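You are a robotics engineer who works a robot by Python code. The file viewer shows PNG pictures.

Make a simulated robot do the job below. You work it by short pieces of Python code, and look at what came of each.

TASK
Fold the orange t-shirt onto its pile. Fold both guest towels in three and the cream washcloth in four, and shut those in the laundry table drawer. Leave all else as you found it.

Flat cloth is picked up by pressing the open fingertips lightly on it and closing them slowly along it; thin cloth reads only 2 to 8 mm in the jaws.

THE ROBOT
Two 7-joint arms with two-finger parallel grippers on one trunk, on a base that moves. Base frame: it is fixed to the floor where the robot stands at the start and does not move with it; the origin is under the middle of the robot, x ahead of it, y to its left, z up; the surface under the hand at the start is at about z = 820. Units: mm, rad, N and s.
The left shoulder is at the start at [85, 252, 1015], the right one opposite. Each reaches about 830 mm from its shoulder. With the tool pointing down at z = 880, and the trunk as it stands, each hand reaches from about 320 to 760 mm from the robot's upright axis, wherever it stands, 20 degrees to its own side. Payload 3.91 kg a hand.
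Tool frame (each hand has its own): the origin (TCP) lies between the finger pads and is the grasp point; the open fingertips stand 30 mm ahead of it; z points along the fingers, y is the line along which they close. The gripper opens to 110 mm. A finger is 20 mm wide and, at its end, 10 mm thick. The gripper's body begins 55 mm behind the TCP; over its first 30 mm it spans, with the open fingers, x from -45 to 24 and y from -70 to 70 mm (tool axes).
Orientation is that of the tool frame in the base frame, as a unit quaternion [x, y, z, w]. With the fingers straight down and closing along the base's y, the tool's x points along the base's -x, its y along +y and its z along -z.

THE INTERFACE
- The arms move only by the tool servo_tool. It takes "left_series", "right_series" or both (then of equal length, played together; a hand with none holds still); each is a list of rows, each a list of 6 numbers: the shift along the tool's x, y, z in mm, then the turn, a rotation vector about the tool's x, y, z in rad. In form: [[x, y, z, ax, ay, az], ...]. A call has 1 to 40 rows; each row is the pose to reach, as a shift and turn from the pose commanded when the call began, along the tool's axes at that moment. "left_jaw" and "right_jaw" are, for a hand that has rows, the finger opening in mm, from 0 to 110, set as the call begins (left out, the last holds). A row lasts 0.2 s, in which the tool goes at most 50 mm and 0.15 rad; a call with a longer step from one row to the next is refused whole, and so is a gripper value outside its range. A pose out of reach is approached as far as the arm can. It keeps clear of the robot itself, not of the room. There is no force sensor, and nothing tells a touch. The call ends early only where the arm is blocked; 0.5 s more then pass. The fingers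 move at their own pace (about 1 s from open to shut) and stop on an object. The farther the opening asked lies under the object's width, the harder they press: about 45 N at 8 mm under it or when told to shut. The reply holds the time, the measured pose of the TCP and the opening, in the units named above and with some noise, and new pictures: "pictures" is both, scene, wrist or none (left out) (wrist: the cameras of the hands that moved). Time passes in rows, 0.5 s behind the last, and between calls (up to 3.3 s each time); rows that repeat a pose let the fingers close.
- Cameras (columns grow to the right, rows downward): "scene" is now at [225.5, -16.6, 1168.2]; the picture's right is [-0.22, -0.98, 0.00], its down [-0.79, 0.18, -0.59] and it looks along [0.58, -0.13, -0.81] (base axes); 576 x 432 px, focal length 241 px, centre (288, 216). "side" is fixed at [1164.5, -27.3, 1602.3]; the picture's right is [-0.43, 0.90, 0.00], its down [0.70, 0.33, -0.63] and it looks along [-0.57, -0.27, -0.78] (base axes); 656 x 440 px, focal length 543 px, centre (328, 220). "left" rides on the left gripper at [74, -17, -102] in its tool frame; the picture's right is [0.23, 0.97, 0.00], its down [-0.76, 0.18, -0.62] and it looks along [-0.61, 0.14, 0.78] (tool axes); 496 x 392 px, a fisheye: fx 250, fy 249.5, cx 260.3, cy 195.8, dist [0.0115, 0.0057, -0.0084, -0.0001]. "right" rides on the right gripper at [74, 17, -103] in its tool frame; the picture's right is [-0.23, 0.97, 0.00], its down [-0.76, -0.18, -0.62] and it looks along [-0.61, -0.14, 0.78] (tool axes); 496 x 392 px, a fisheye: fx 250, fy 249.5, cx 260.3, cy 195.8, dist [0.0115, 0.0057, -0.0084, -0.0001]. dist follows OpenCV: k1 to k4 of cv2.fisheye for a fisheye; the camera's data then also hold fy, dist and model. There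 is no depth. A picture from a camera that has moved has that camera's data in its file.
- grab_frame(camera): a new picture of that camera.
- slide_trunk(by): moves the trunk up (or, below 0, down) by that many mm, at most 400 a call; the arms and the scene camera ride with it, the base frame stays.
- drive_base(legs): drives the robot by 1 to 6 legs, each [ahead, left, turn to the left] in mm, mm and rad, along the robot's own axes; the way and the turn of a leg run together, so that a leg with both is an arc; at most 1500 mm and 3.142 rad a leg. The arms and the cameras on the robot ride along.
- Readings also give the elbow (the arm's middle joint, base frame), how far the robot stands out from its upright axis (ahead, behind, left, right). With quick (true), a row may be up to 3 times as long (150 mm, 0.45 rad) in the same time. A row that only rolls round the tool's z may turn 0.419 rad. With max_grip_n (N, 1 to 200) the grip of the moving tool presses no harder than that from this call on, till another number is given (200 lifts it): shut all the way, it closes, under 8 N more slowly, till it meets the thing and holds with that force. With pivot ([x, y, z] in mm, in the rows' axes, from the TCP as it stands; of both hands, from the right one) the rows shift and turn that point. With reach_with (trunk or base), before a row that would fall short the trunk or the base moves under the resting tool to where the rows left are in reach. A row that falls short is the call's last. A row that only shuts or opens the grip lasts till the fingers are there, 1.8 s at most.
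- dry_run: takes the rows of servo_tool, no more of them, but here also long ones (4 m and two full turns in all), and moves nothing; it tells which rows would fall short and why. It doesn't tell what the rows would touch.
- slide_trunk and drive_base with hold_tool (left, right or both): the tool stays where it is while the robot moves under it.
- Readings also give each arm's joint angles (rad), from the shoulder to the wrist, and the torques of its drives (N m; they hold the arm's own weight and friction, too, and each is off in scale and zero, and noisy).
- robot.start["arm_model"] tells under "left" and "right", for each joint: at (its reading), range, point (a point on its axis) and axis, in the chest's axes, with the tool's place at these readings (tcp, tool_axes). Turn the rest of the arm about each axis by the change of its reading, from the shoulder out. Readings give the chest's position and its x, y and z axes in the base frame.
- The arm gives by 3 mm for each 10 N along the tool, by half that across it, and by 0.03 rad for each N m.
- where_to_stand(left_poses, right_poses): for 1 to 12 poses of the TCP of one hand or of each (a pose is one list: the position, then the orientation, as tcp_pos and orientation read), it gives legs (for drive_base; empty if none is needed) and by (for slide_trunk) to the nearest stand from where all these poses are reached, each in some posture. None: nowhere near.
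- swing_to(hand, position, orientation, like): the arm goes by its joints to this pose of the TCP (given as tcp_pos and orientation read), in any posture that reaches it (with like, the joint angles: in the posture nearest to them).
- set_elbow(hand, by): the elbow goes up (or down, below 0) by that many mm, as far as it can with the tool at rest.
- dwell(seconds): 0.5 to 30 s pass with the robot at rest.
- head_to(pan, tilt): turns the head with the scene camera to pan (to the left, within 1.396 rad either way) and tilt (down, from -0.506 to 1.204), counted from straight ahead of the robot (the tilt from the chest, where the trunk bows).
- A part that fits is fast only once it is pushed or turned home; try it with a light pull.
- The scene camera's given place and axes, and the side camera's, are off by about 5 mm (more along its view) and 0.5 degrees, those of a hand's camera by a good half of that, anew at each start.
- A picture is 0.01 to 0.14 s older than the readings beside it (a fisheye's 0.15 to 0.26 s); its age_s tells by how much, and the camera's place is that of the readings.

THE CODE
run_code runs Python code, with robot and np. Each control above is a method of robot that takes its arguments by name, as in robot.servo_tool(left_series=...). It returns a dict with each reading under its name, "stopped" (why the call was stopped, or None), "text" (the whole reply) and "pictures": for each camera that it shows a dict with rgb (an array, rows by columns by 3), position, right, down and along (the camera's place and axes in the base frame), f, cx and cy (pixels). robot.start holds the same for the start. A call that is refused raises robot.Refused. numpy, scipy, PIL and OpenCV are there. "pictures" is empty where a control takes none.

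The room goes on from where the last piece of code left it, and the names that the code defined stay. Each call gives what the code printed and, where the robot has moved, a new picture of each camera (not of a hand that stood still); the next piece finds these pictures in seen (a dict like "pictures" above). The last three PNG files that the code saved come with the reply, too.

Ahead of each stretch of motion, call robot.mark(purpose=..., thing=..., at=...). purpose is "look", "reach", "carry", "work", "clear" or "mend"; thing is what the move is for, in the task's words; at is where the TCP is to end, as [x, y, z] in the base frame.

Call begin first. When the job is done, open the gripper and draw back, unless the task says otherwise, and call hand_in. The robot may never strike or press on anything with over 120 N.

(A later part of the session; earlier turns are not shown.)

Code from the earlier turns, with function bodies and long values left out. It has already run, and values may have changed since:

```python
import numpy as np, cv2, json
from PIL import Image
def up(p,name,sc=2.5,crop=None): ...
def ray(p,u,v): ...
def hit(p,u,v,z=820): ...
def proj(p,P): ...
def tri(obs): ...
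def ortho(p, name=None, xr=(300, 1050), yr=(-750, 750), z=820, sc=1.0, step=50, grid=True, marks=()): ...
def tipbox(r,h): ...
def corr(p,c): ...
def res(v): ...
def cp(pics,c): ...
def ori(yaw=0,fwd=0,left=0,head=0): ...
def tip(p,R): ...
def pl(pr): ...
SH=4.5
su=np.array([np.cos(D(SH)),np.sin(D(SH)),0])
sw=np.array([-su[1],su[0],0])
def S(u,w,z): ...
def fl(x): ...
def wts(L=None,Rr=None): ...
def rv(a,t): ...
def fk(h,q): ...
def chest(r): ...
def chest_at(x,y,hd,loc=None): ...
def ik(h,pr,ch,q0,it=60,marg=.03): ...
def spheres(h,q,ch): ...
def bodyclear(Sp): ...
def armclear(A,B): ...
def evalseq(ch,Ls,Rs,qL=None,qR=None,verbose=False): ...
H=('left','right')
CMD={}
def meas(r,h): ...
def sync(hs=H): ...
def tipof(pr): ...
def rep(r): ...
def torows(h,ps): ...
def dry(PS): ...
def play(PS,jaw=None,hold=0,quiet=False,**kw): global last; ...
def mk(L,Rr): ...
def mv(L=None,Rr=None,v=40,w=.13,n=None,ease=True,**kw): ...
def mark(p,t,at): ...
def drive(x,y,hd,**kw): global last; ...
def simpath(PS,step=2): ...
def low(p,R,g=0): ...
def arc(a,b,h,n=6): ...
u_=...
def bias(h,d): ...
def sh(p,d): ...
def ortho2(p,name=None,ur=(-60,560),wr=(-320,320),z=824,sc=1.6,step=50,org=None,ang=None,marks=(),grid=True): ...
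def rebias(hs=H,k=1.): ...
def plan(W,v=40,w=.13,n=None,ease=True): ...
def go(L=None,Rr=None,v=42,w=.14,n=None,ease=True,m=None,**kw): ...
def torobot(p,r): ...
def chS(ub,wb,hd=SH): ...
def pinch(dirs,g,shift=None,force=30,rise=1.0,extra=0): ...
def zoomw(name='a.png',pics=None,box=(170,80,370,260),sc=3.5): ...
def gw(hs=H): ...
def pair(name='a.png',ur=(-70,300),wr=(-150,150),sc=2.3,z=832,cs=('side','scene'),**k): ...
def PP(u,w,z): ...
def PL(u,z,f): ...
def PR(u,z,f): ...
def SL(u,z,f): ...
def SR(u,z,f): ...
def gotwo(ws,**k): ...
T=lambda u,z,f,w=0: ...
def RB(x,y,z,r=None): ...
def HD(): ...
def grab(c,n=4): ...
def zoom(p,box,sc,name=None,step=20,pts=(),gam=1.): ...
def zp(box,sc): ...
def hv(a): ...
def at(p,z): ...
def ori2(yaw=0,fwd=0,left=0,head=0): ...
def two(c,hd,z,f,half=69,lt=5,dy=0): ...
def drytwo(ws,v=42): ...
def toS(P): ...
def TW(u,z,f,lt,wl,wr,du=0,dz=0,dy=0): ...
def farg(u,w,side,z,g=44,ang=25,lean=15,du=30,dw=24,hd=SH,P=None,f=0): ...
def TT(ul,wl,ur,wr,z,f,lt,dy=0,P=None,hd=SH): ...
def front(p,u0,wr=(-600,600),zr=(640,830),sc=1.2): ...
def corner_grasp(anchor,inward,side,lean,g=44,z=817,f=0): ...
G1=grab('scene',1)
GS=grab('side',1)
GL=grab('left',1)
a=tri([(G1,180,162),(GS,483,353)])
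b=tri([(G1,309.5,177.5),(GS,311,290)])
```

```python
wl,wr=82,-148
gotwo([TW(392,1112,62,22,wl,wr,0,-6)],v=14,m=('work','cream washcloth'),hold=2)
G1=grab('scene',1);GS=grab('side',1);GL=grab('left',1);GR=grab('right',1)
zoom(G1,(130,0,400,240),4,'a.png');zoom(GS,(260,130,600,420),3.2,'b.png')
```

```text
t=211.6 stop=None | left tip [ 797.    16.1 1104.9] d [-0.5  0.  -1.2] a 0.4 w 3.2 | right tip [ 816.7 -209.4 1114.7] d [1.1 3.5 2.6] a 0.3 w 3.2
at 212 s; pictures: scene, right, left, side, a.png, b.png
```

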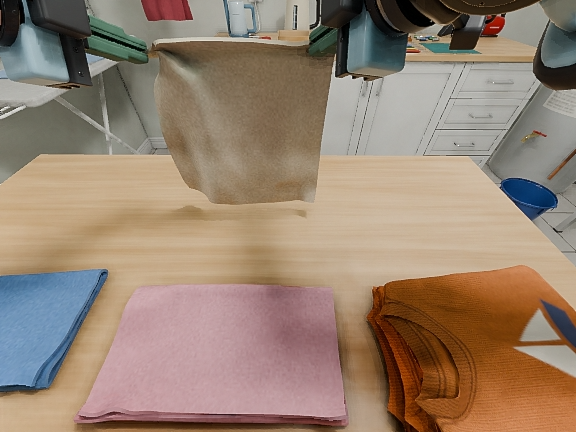

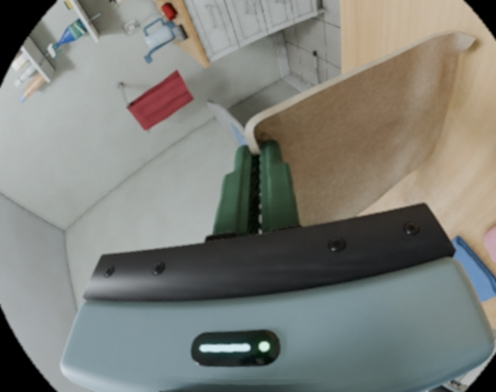

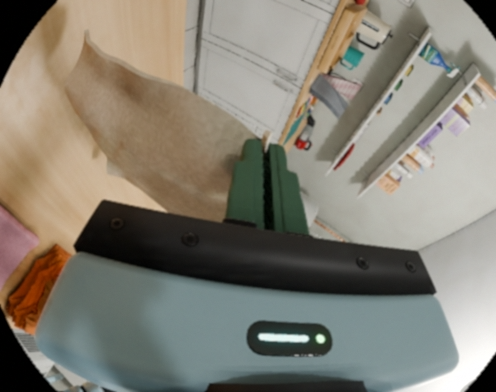

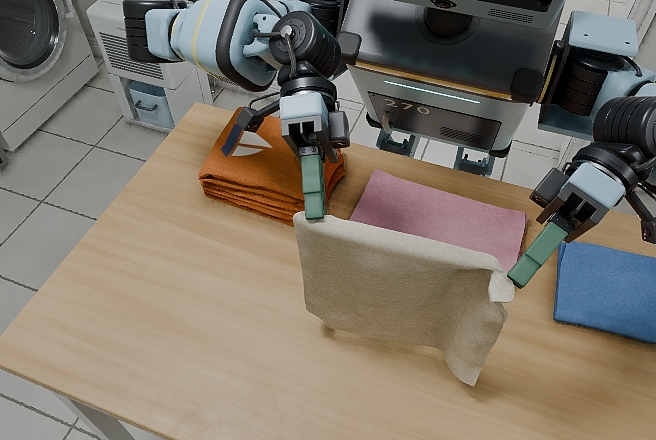

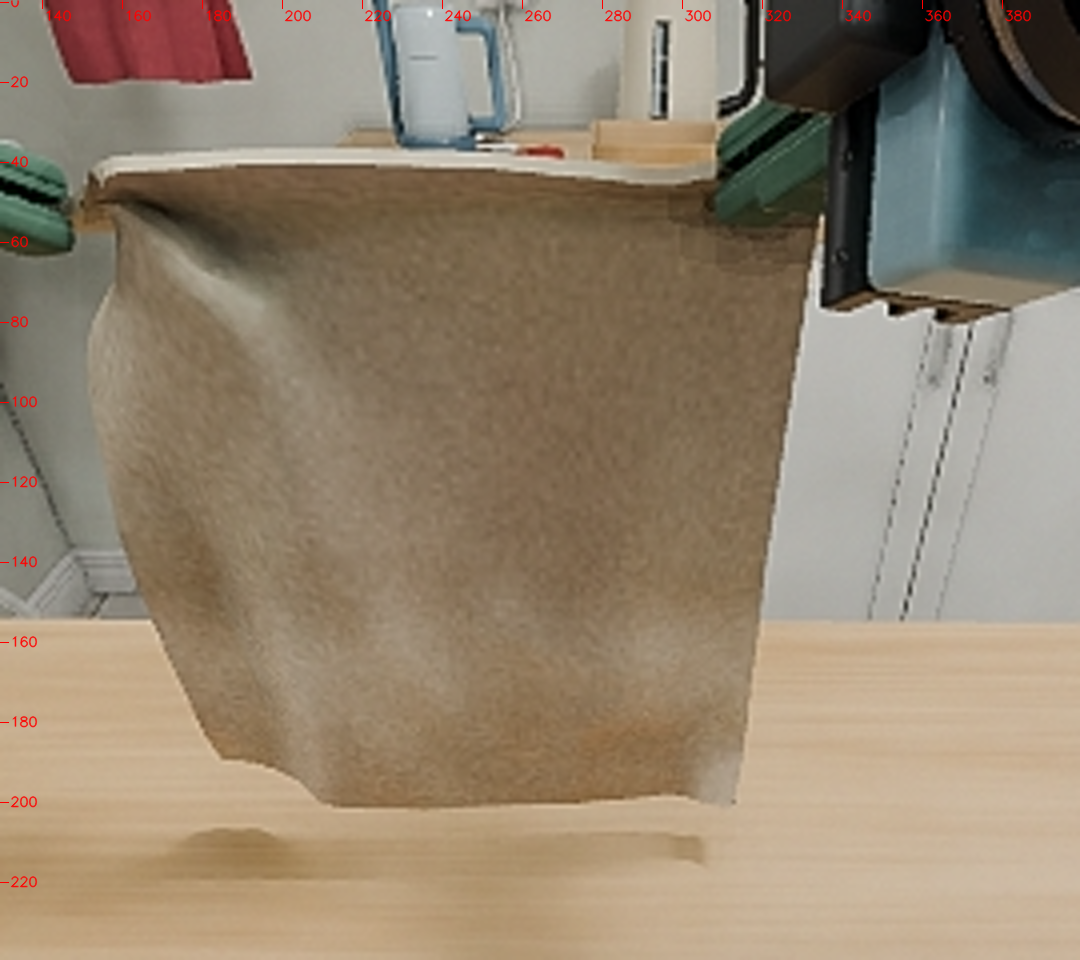

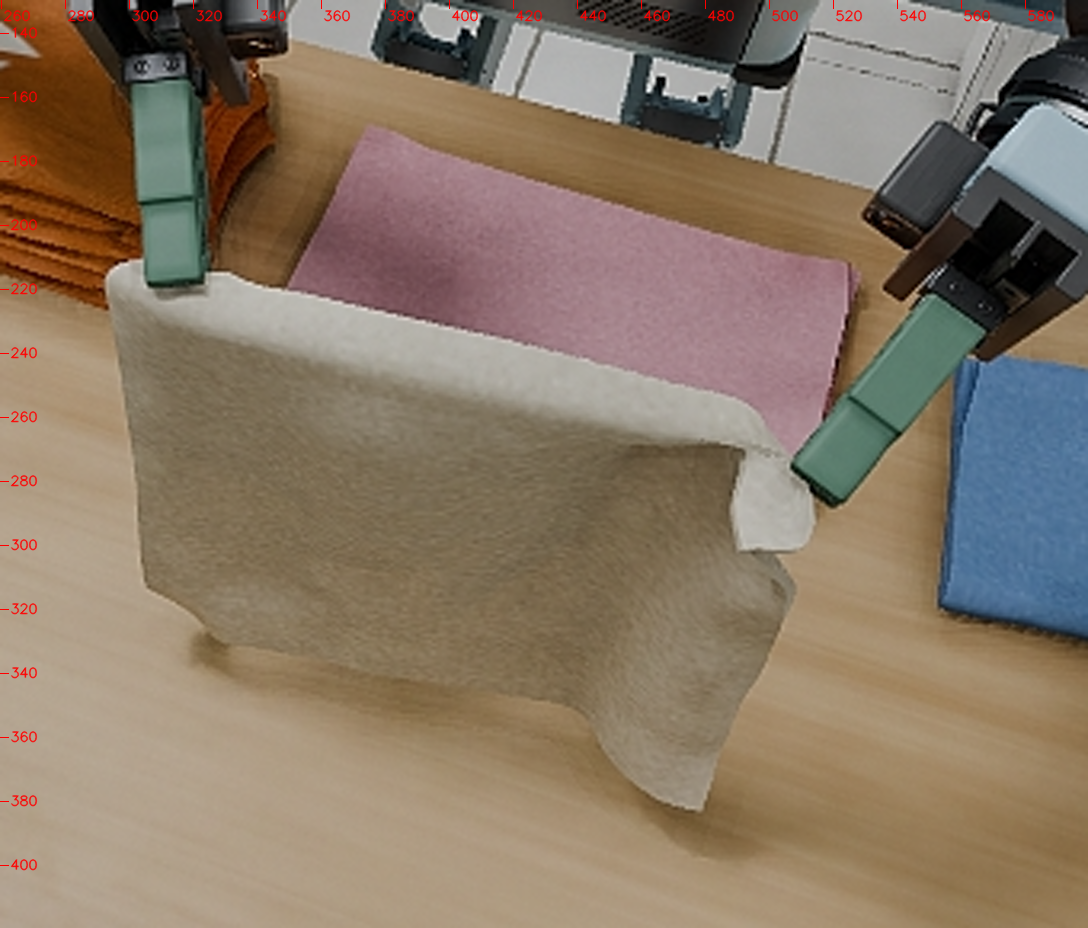

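```python
a=tri([(G1,185,189),(GS,479,383)]);b=tri([(G1,313,200),(GS,305,313)]);print(a,b,toS(a[0]),toS(b[0]),np.linalg.norm(a[0]-b[0]))
rebias(k=.7)
wl,wr=20,-206
gotwo([TW(470,1112,66,22,wl+15,wr+15,0,-4),TW(506,1096,66,22,wl,wr,0,-3)],v=20,m=('work','cream washcloth'),hold=2)
ws=[TW(492,1074,62,22,wl,wr,0,0),TW(458,1050,56,22,wl,wr,0,2),TW(400,995,44,21,wl,wr,-4,2),TW(330,920,28,18,wl,wr,-10,2),TW(280,862,16,14,wl,wr,-16,2),TW(256,832,10,12,wl,wr,-18,2)]
gotwo(ws,v=[14,18,26,30,26,18])
pair(ur=(180,560),wr=(-280,120),sc=1.8,z=824);zoomw('b.png',gw(),box=(100,20,420,260),sc=2.2)
```

```text
(array([803.6,  33.4, 866.9]), [1.3, 1.3]) (array([ 804.2, -233.2,  856.9]), [6.2, 6.2]) [399.4  98.6 866.9] [ 379.  -167.3  856.9] 266.78815565912964
t=215.1 stop=None | left tip [ 914.1  -36.7 1094.1] d [-2.  -0.   1.2] a 0.3 w 3.2 | right tip [ 934.3 -261.7 1092.9] d [ 0.5  0.1 -3.1] a 0.3 w 3.2 
t=219.1 stop=None | left tip [648.7 -57.2 832.8] d [-0.4  0.5 -1.3] a 0.5 w 3.2 | right tip [ 686.7 -281.5  830.9] d [ 1.8 -0.2 -1.2] a 0.7 w 3.2
at 219 s; pictures: scene, right, left, side, a.png, b.png
```

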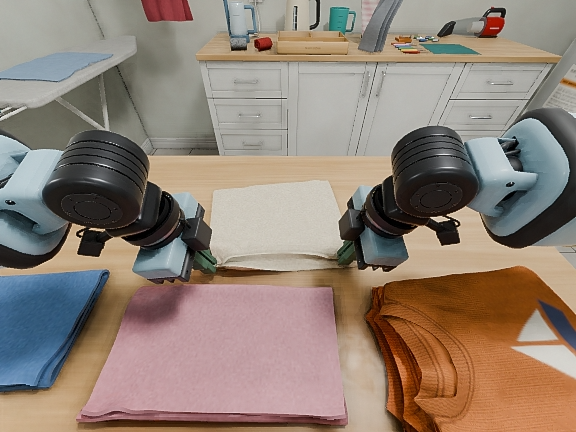

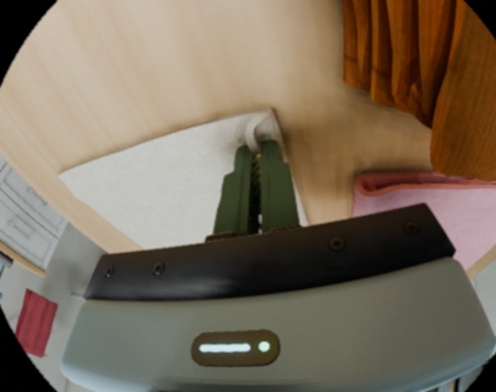

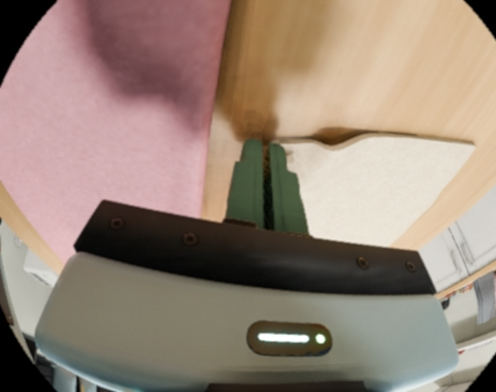

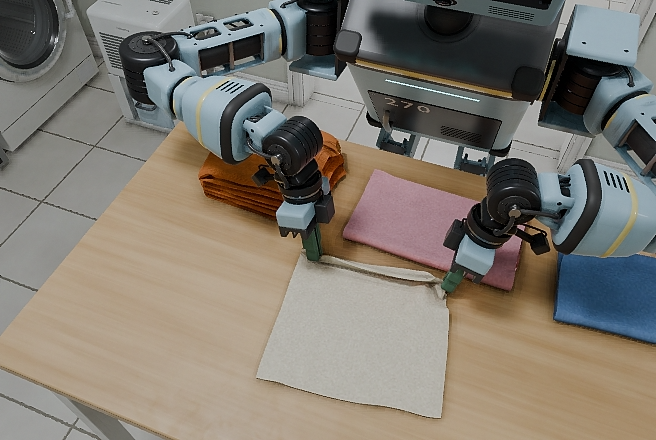

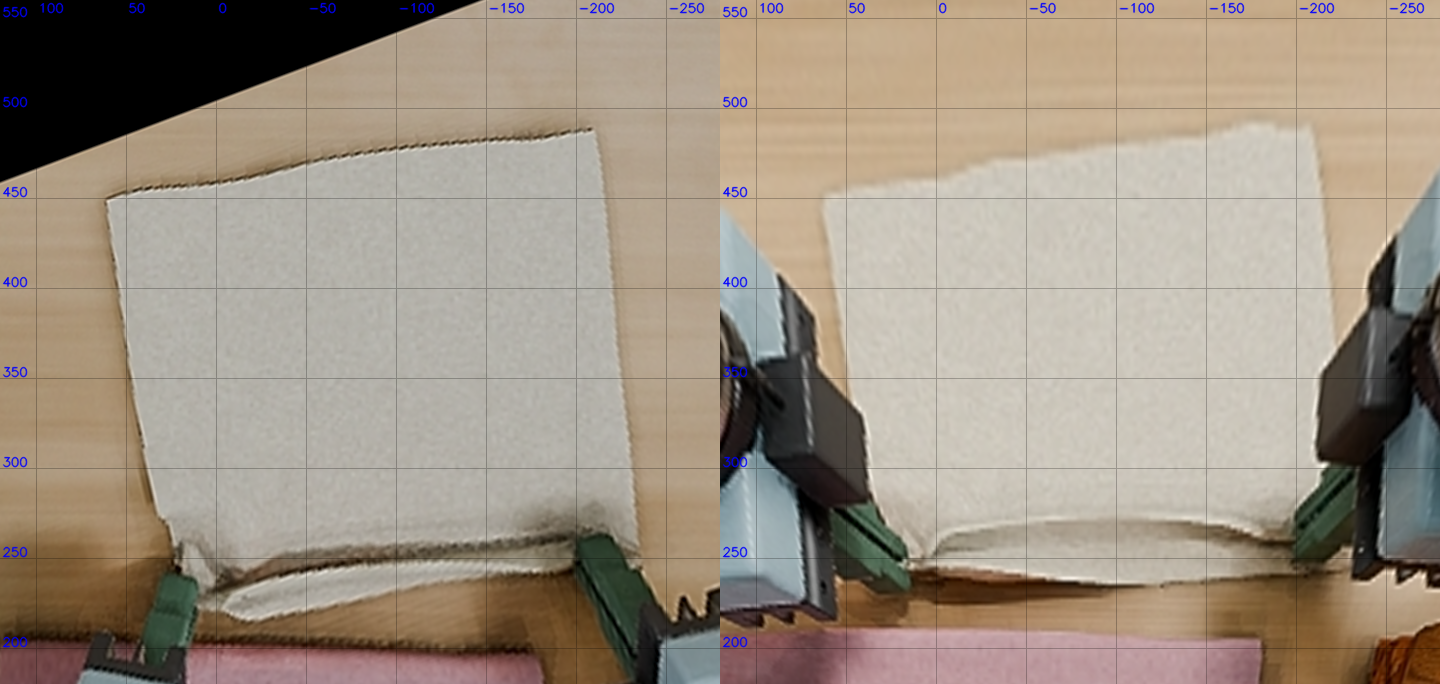

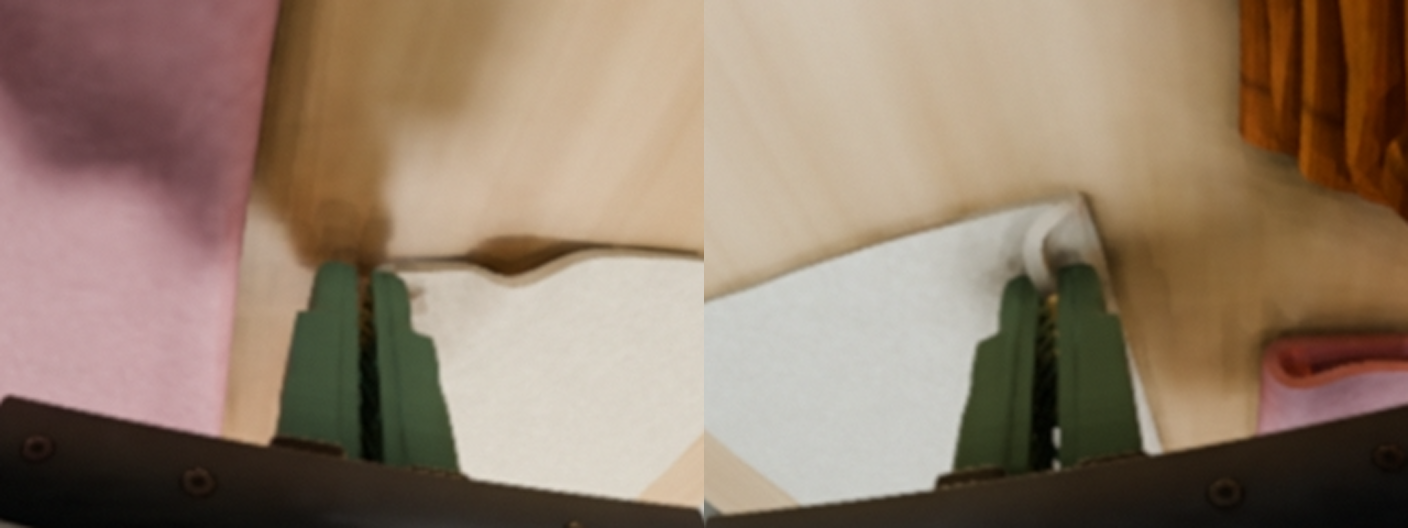

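```python
import inspect
pair('a.png',ur=(150,560),wr=(-300,120),sc=1.8,z=823)
zoomw('b.png',gw(),box=(100,40,420,330),sc=2.4)
Image.fromarray(np.hstack([cv2.resize(grab('scene')['rgb'],None,fx=1.3,fy=1.3)[:560],cv2.resize(grab('side')['rgb'],None,fx=1.3,fy=1.3)[:560]])).save('c.png')
for h in H: print(h,toS(tipof(CMD[h])))
```

```text
left [238.  20. 834.]
right [ 256. -206.  832.]
at 219 s; pictures: a.png, b.png, c.png
```

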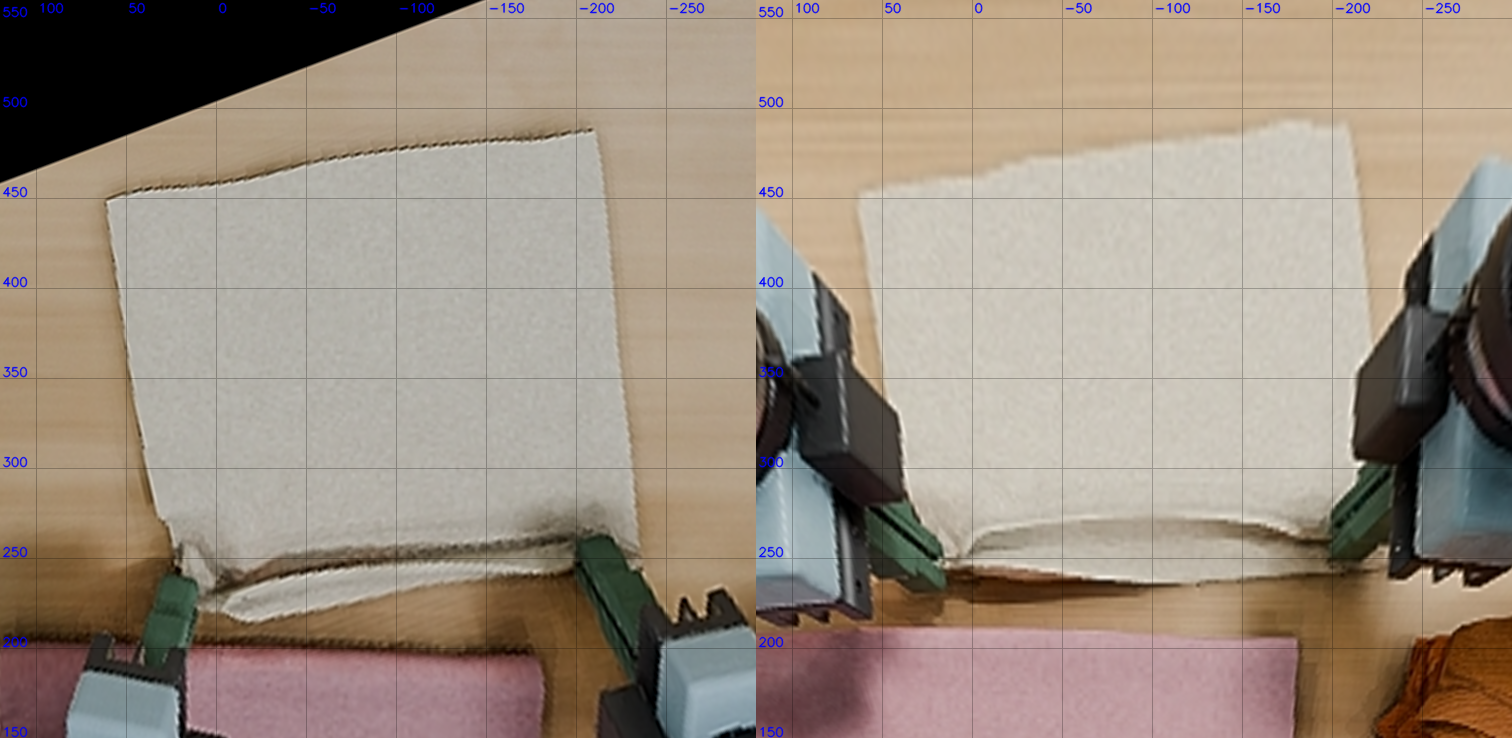

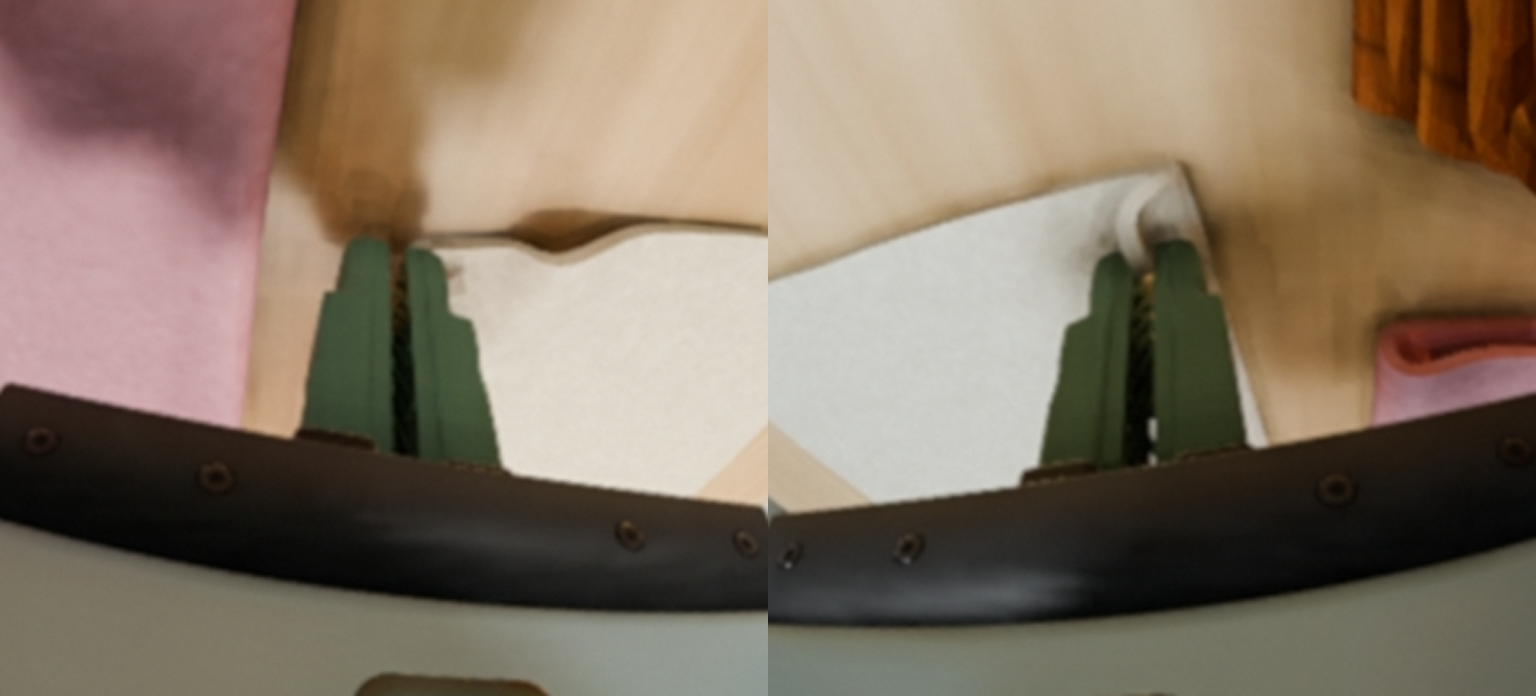

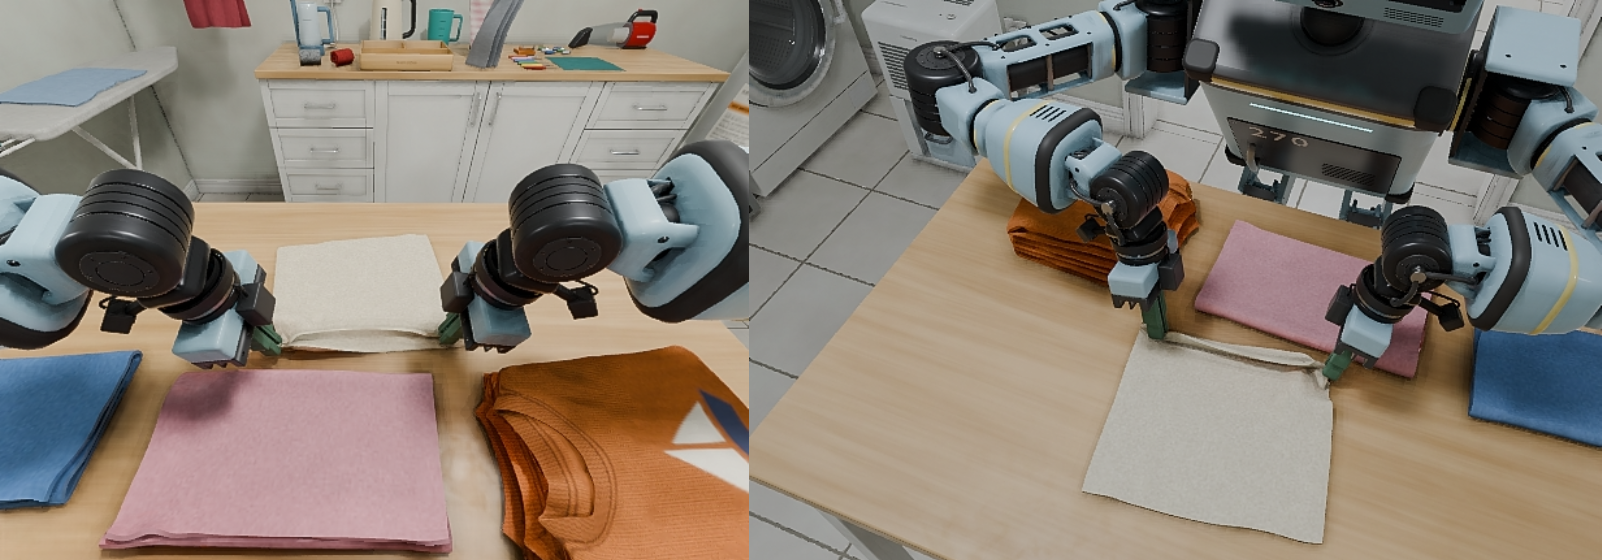

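```python
ps=grab('side',8);pc=grab('scene',8)
a=cv2.resize(ps['rgb'][230:330,285:475],None,fx=8,fy=8,interpolation=cv2.INTER_CUBIC)
b=cv2.resize(pc['rgb'][235:295,185:375],None,fx=8,fy=8,interpolation=cv2.INTER_CUBIC)
Image.fromarray(np.vstack([a,b])).save('a.png')
l=grab('left',6);r=grab('right',6)
Image.fromarray(np.hstack([cv2.resize(l['rgb'],None,fx=1.6,fy=1.6,interpolation=cv2.INTER_CUBIC),cv2.resize(r['rgb'],None,fx=1.6,fy=1.6,interpolation=cv2.INTER_CUBIC)])).save('b.png')
```

```text
at 219 s; pictures: a.png, b.png
```

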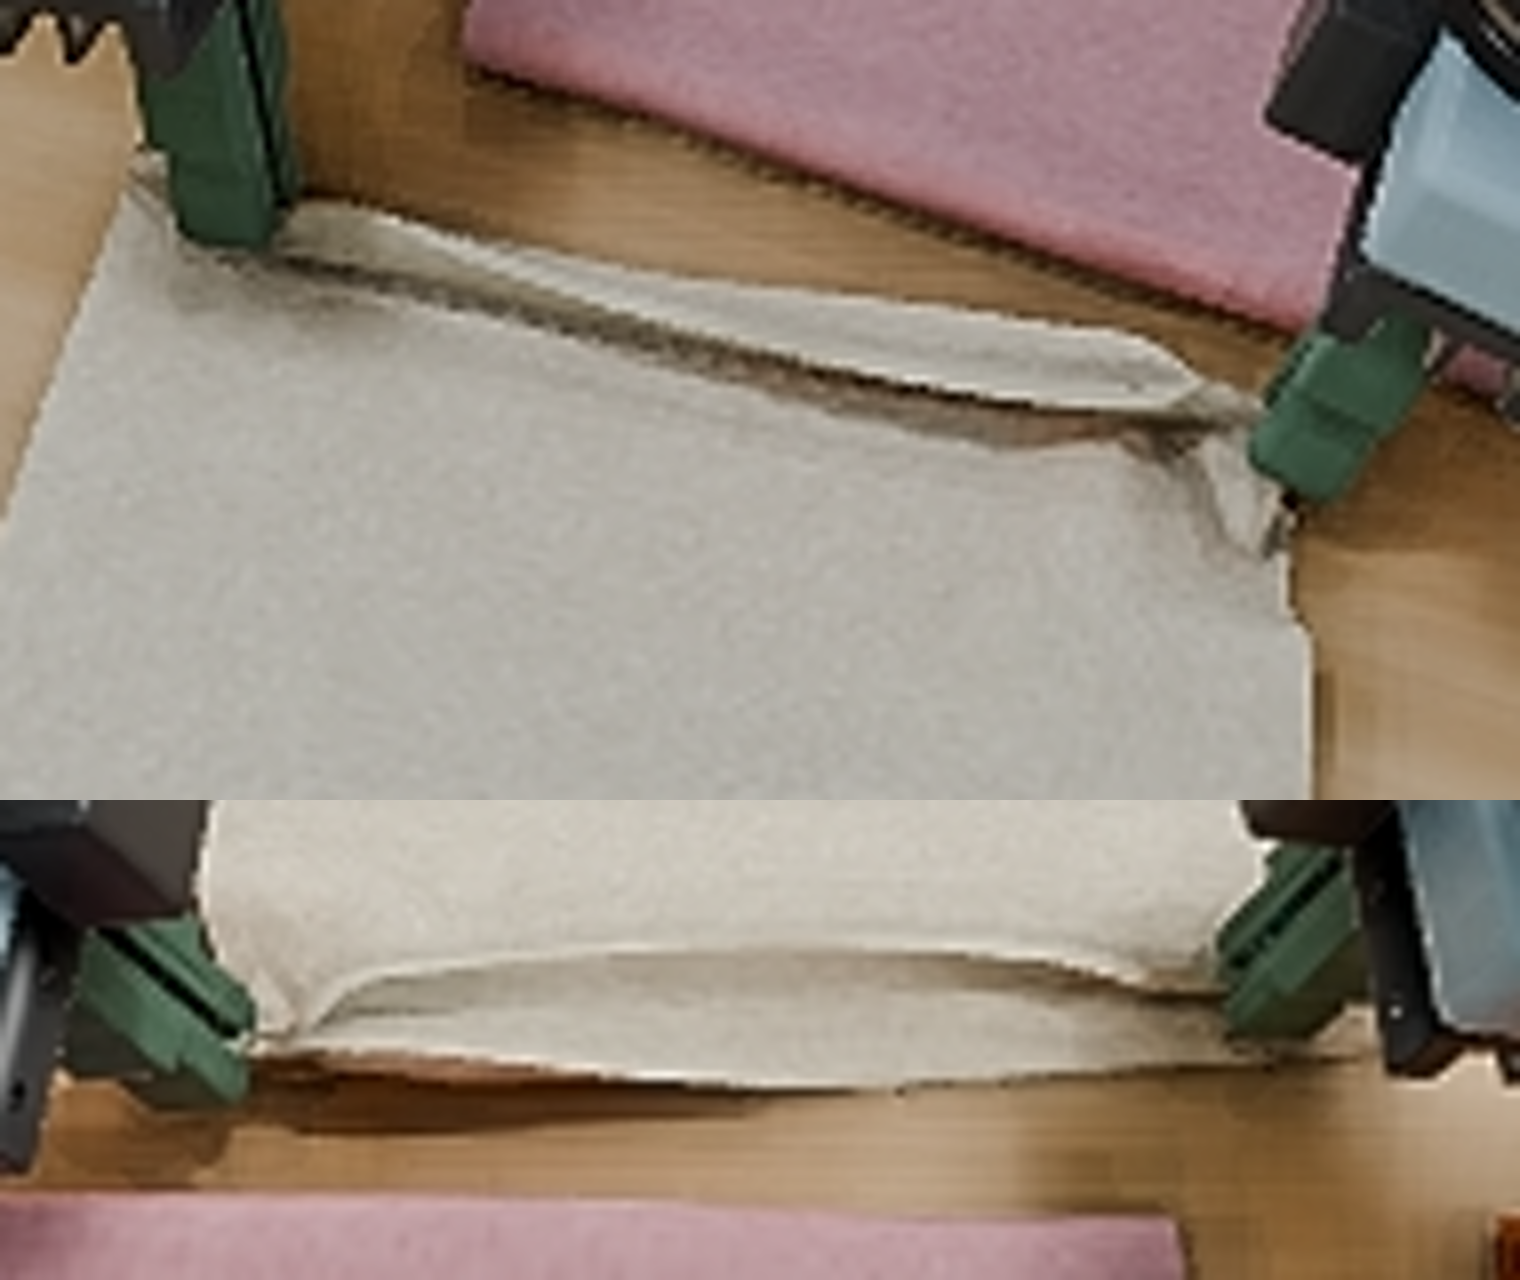

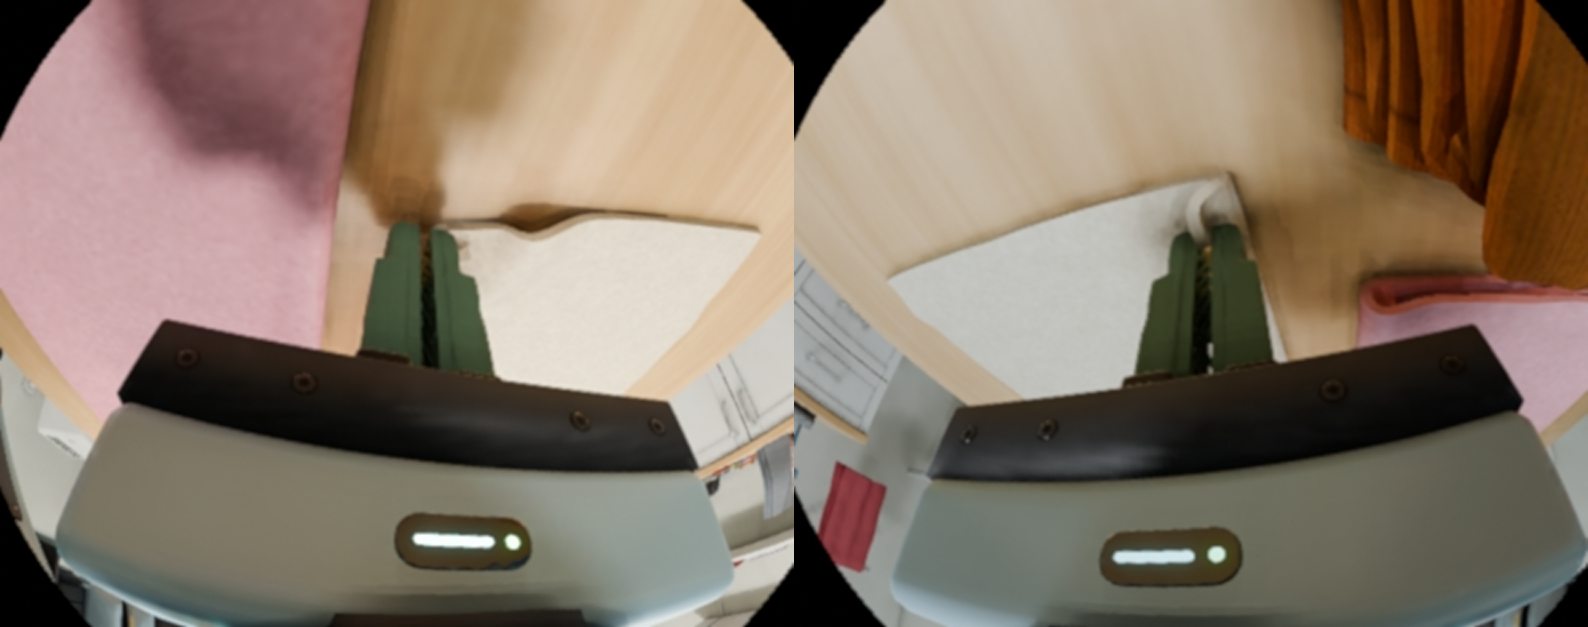

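```python
def PW(ul,wl,zl,ur,wr,zr,fl=10,fr=5,lt=12,dy=0):
    return tip(S(ul,wl,zl),ori2(-90-dy,fl,-lt,SH)),tip(S(ur,wr,zr),ori2(90+dy,fr,lt,SH))
last=gotwo([PW(220,13,852,243,-210,842,12,7),PW(194,4,852,226,-217,836,14,5)],v=14,m=('work','cream washcloth'))
print([last[h+'_width'] if h+'_width' in last else None for h in H], last['text'][:600])
def look_near(name='a.png'):
    ps=grab('side',6);pc=grab('scene',6)
    a=cv2.resize(ps['rgb'][210:330,285:485],None,fx=7,fy=7,interpolation=cv2.INTER_CUBIC)
    b=cv2.resize(pc['rgb'][235:315,175:375],None,fx=7,fy=7,interpolation=cv2.INTER_CUBIC)
    Image.fromarray(np.vstack([a,b])).save(name)
look_near()
pair('b.png',ur=(130,540),wr=(-300,120),sc=1.8,z=823)
```

```text
t=220.6 stop=None | left tip [606.3 -76.2 853. ] d [-0.1  0.7  1. ] a 0.2 w 3.2 | right tip [ 655.8 -296.3  832.7] d [ 0.1 -1.7 -3.3] a 0.5 w 3.4 
[3.2, 3.4] time: 220.6
left_tcp_pos: [598.6, -70.6, 881.5]
left_orientation: [0.679, 0.716, 0.02, 0.159]
left_width: 3.2
left_joint angles: [2.14, 0.74, -1.374, 2.36, 1.421, -1.511, 0.014]
left_joint torques: [7.22, 3.86, 5.35, -3.05, -0.14, -0.91, -0.13]
left_elbow: [511.3, 266.0, 1014.7]
right_tcp_pos: [653.6, -302.9, 861.9]
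right_orientation: [0.733, -0.67, -0.047, -0.107]
right_width: 3.4
right_joint angles: [2.279, 0.775, -1.595, 2.162, 1.606, -1.34, -0.187]
right_joint torques: [14.63, 1.3, 6.47, -1.4, -0.16, -0.7, -0.06]
right_elbow: [578.0, -644.1, 1047.4]
left joints allow a turn about the tool'
at 221 s; pictures: scene, right, left, side, a.png, b.png
```

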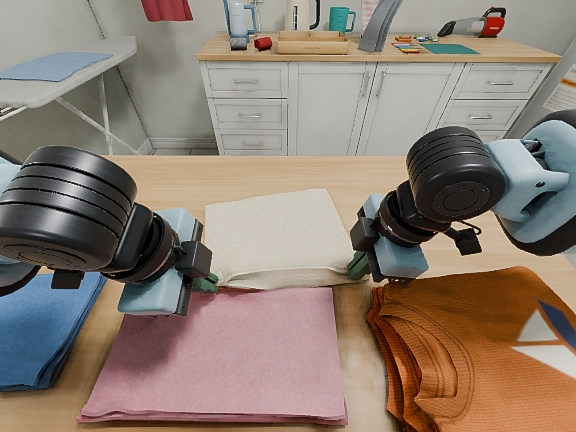

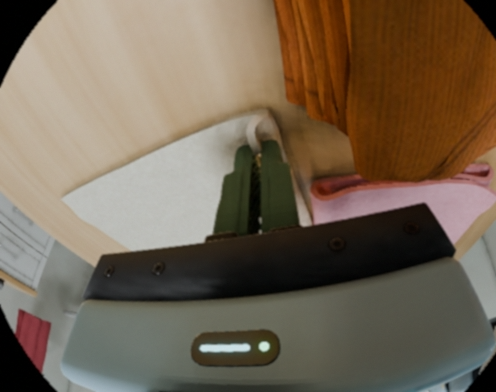

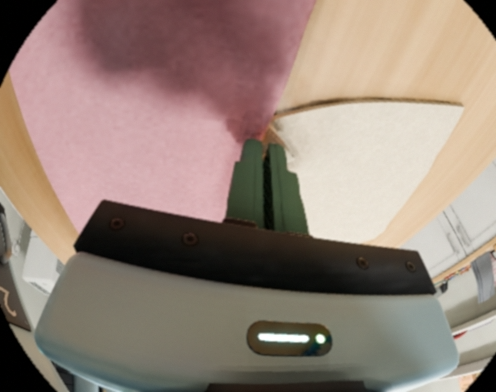

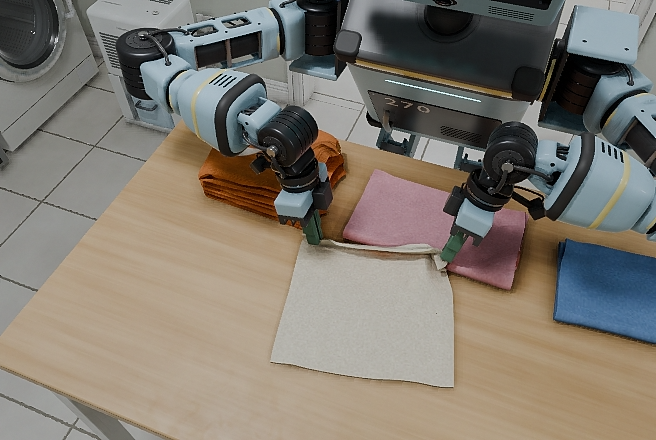

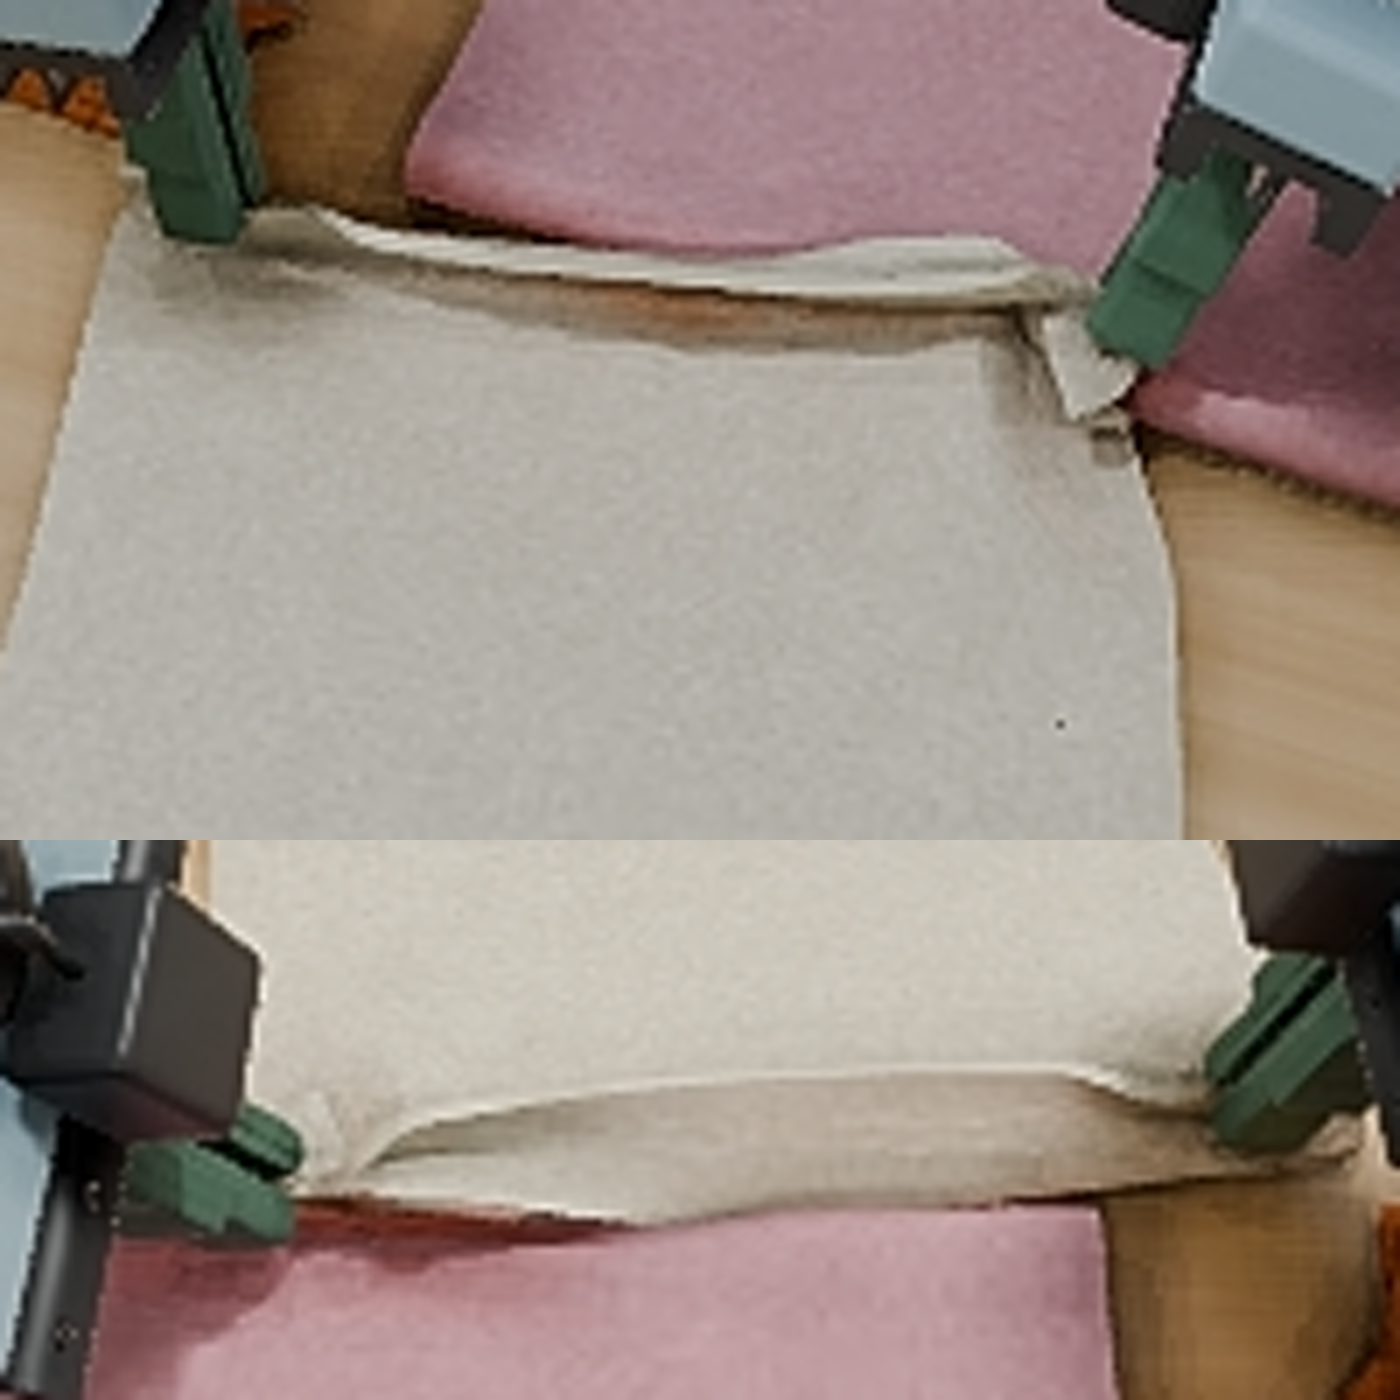

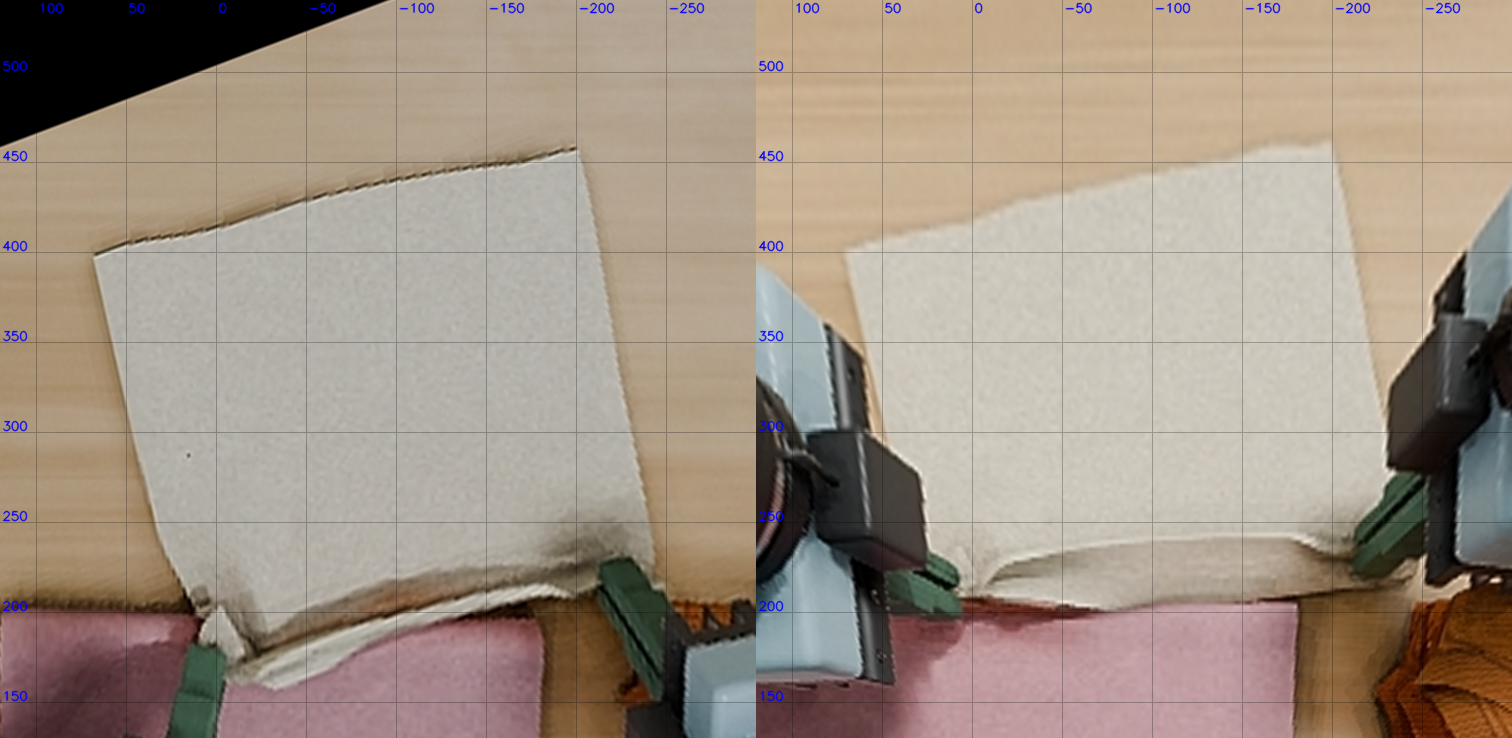

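```python
def CF(o,hd):
    o=np.array([o[0],o[1],0.]);return lambda u,w,z=0:o+hv(hd)*u+hv(hd+90)*w+[0,0,z]
FL,FR=S(398,68,0),S(457,-200,0)
chd=np.degrees(np.arctan2(*(FL-FR)[[1,0]]))-90;print(chd,np.linalg.norm(FL-FR))
C=CF((FL+FR)/2,chd)
for f in(-2,3,8):
    gl,dl=farg(0,137,1,817,ang=20,lean=5,du=31,dw=24,hd=chd,P=C,f=f);gr,dr=farg(0,-137,-1,817,ang=20,lean=5,du=31,dw=24,hd=chd,P=C,f=f)
    try: print(f,drytwo([(u_(CMD['left'],45),u_(CMD['right'],50)),(u_(gl,50),u_(gr,50)),(gl,gr)]))
    except Exception as e: print(e)
```

```text
16.915575090732787 274.4175650354765
12 dry: every row is in reach
-2 {'stopped': None, 'text': 'every row is in reach', 'every row is in reach': '', 'pictures': {}}
12 dry: every row is in reach
3 {'stopped': None, 'text': 'every row is in reach', 'every row is in reach': '', 'pictures': {}}
12 dry: every row is in reach
8 {'stopped': None, 'text': 'every row is in reach', 'every row is in reach': '', 'pictures': {}}
at 221 s; pictures: scene, side
```

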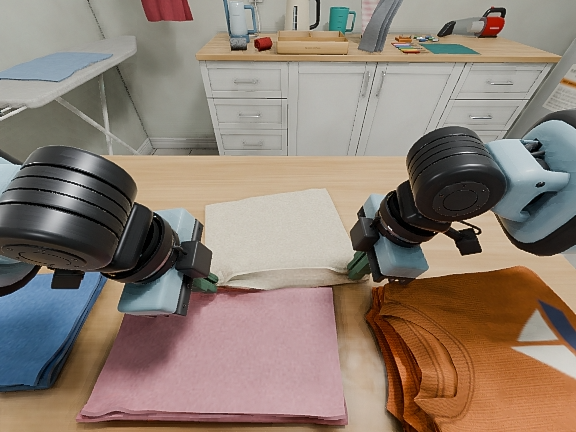

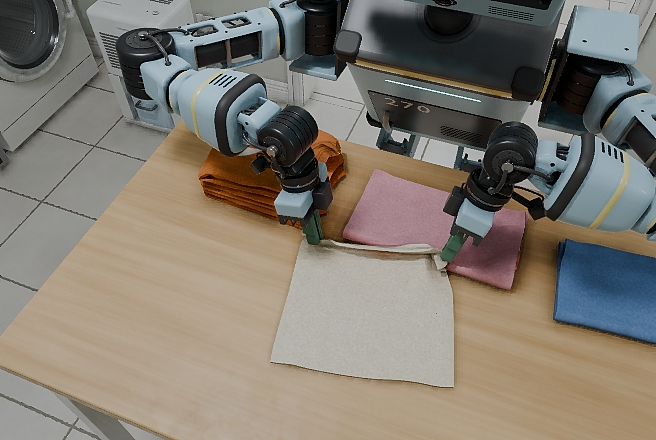

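```python
gl,dl=farg(0,137,1,817,ang=20,lean=5,du=31,dw=24,hd=chd,P=C,f=-2);gr,dr=farg(0,-137,-1,817,ang=20,lean=5,du=31,dw=24,hd=chd,P=C,f=-2)
mark('clear','cream washcloth',u_(CMD['left'],45)[0])
mv([sh(CMD['left'],[0,0,4])],[sh(CMD['right'],sw*3+[0,0,10])],n=2,ease=False,jaw=44)
a=sh(CMD['left'],su*5+[0,0,38]);b=sh(CMD['right'],su*5+[0,0,45])
last=gotwo([(a,b),(u_(gl,45),u_(gr,45))],m=('reach','cream washcloth'))
look_near()
pair('b.png',ur=(110,520),wr=(-300,120),sc=1.8,z=823)
```

```text
t=221.6 stop=None | left tip [606.  -76.6 856.4] d [-0.4  0.4  0.3] a 0.2 w 44.2 | right tip [ 656.2 -293.3  844.2] d [ 0.9 -1.5 -1.8] a 0.2 w 43.2 
t=223.9 stop=None | left tip [800.9 -14.6 866. ] d [1.3 1.5 2.1] a 0.2 w 44.2 | right tip [ 871.2 -245.9  863.8] d [ 1.5  0.7 -0.1] a 0.2 w 43.2
at 224 s; pictures: scene, right, left, side, a.png, b.png
```

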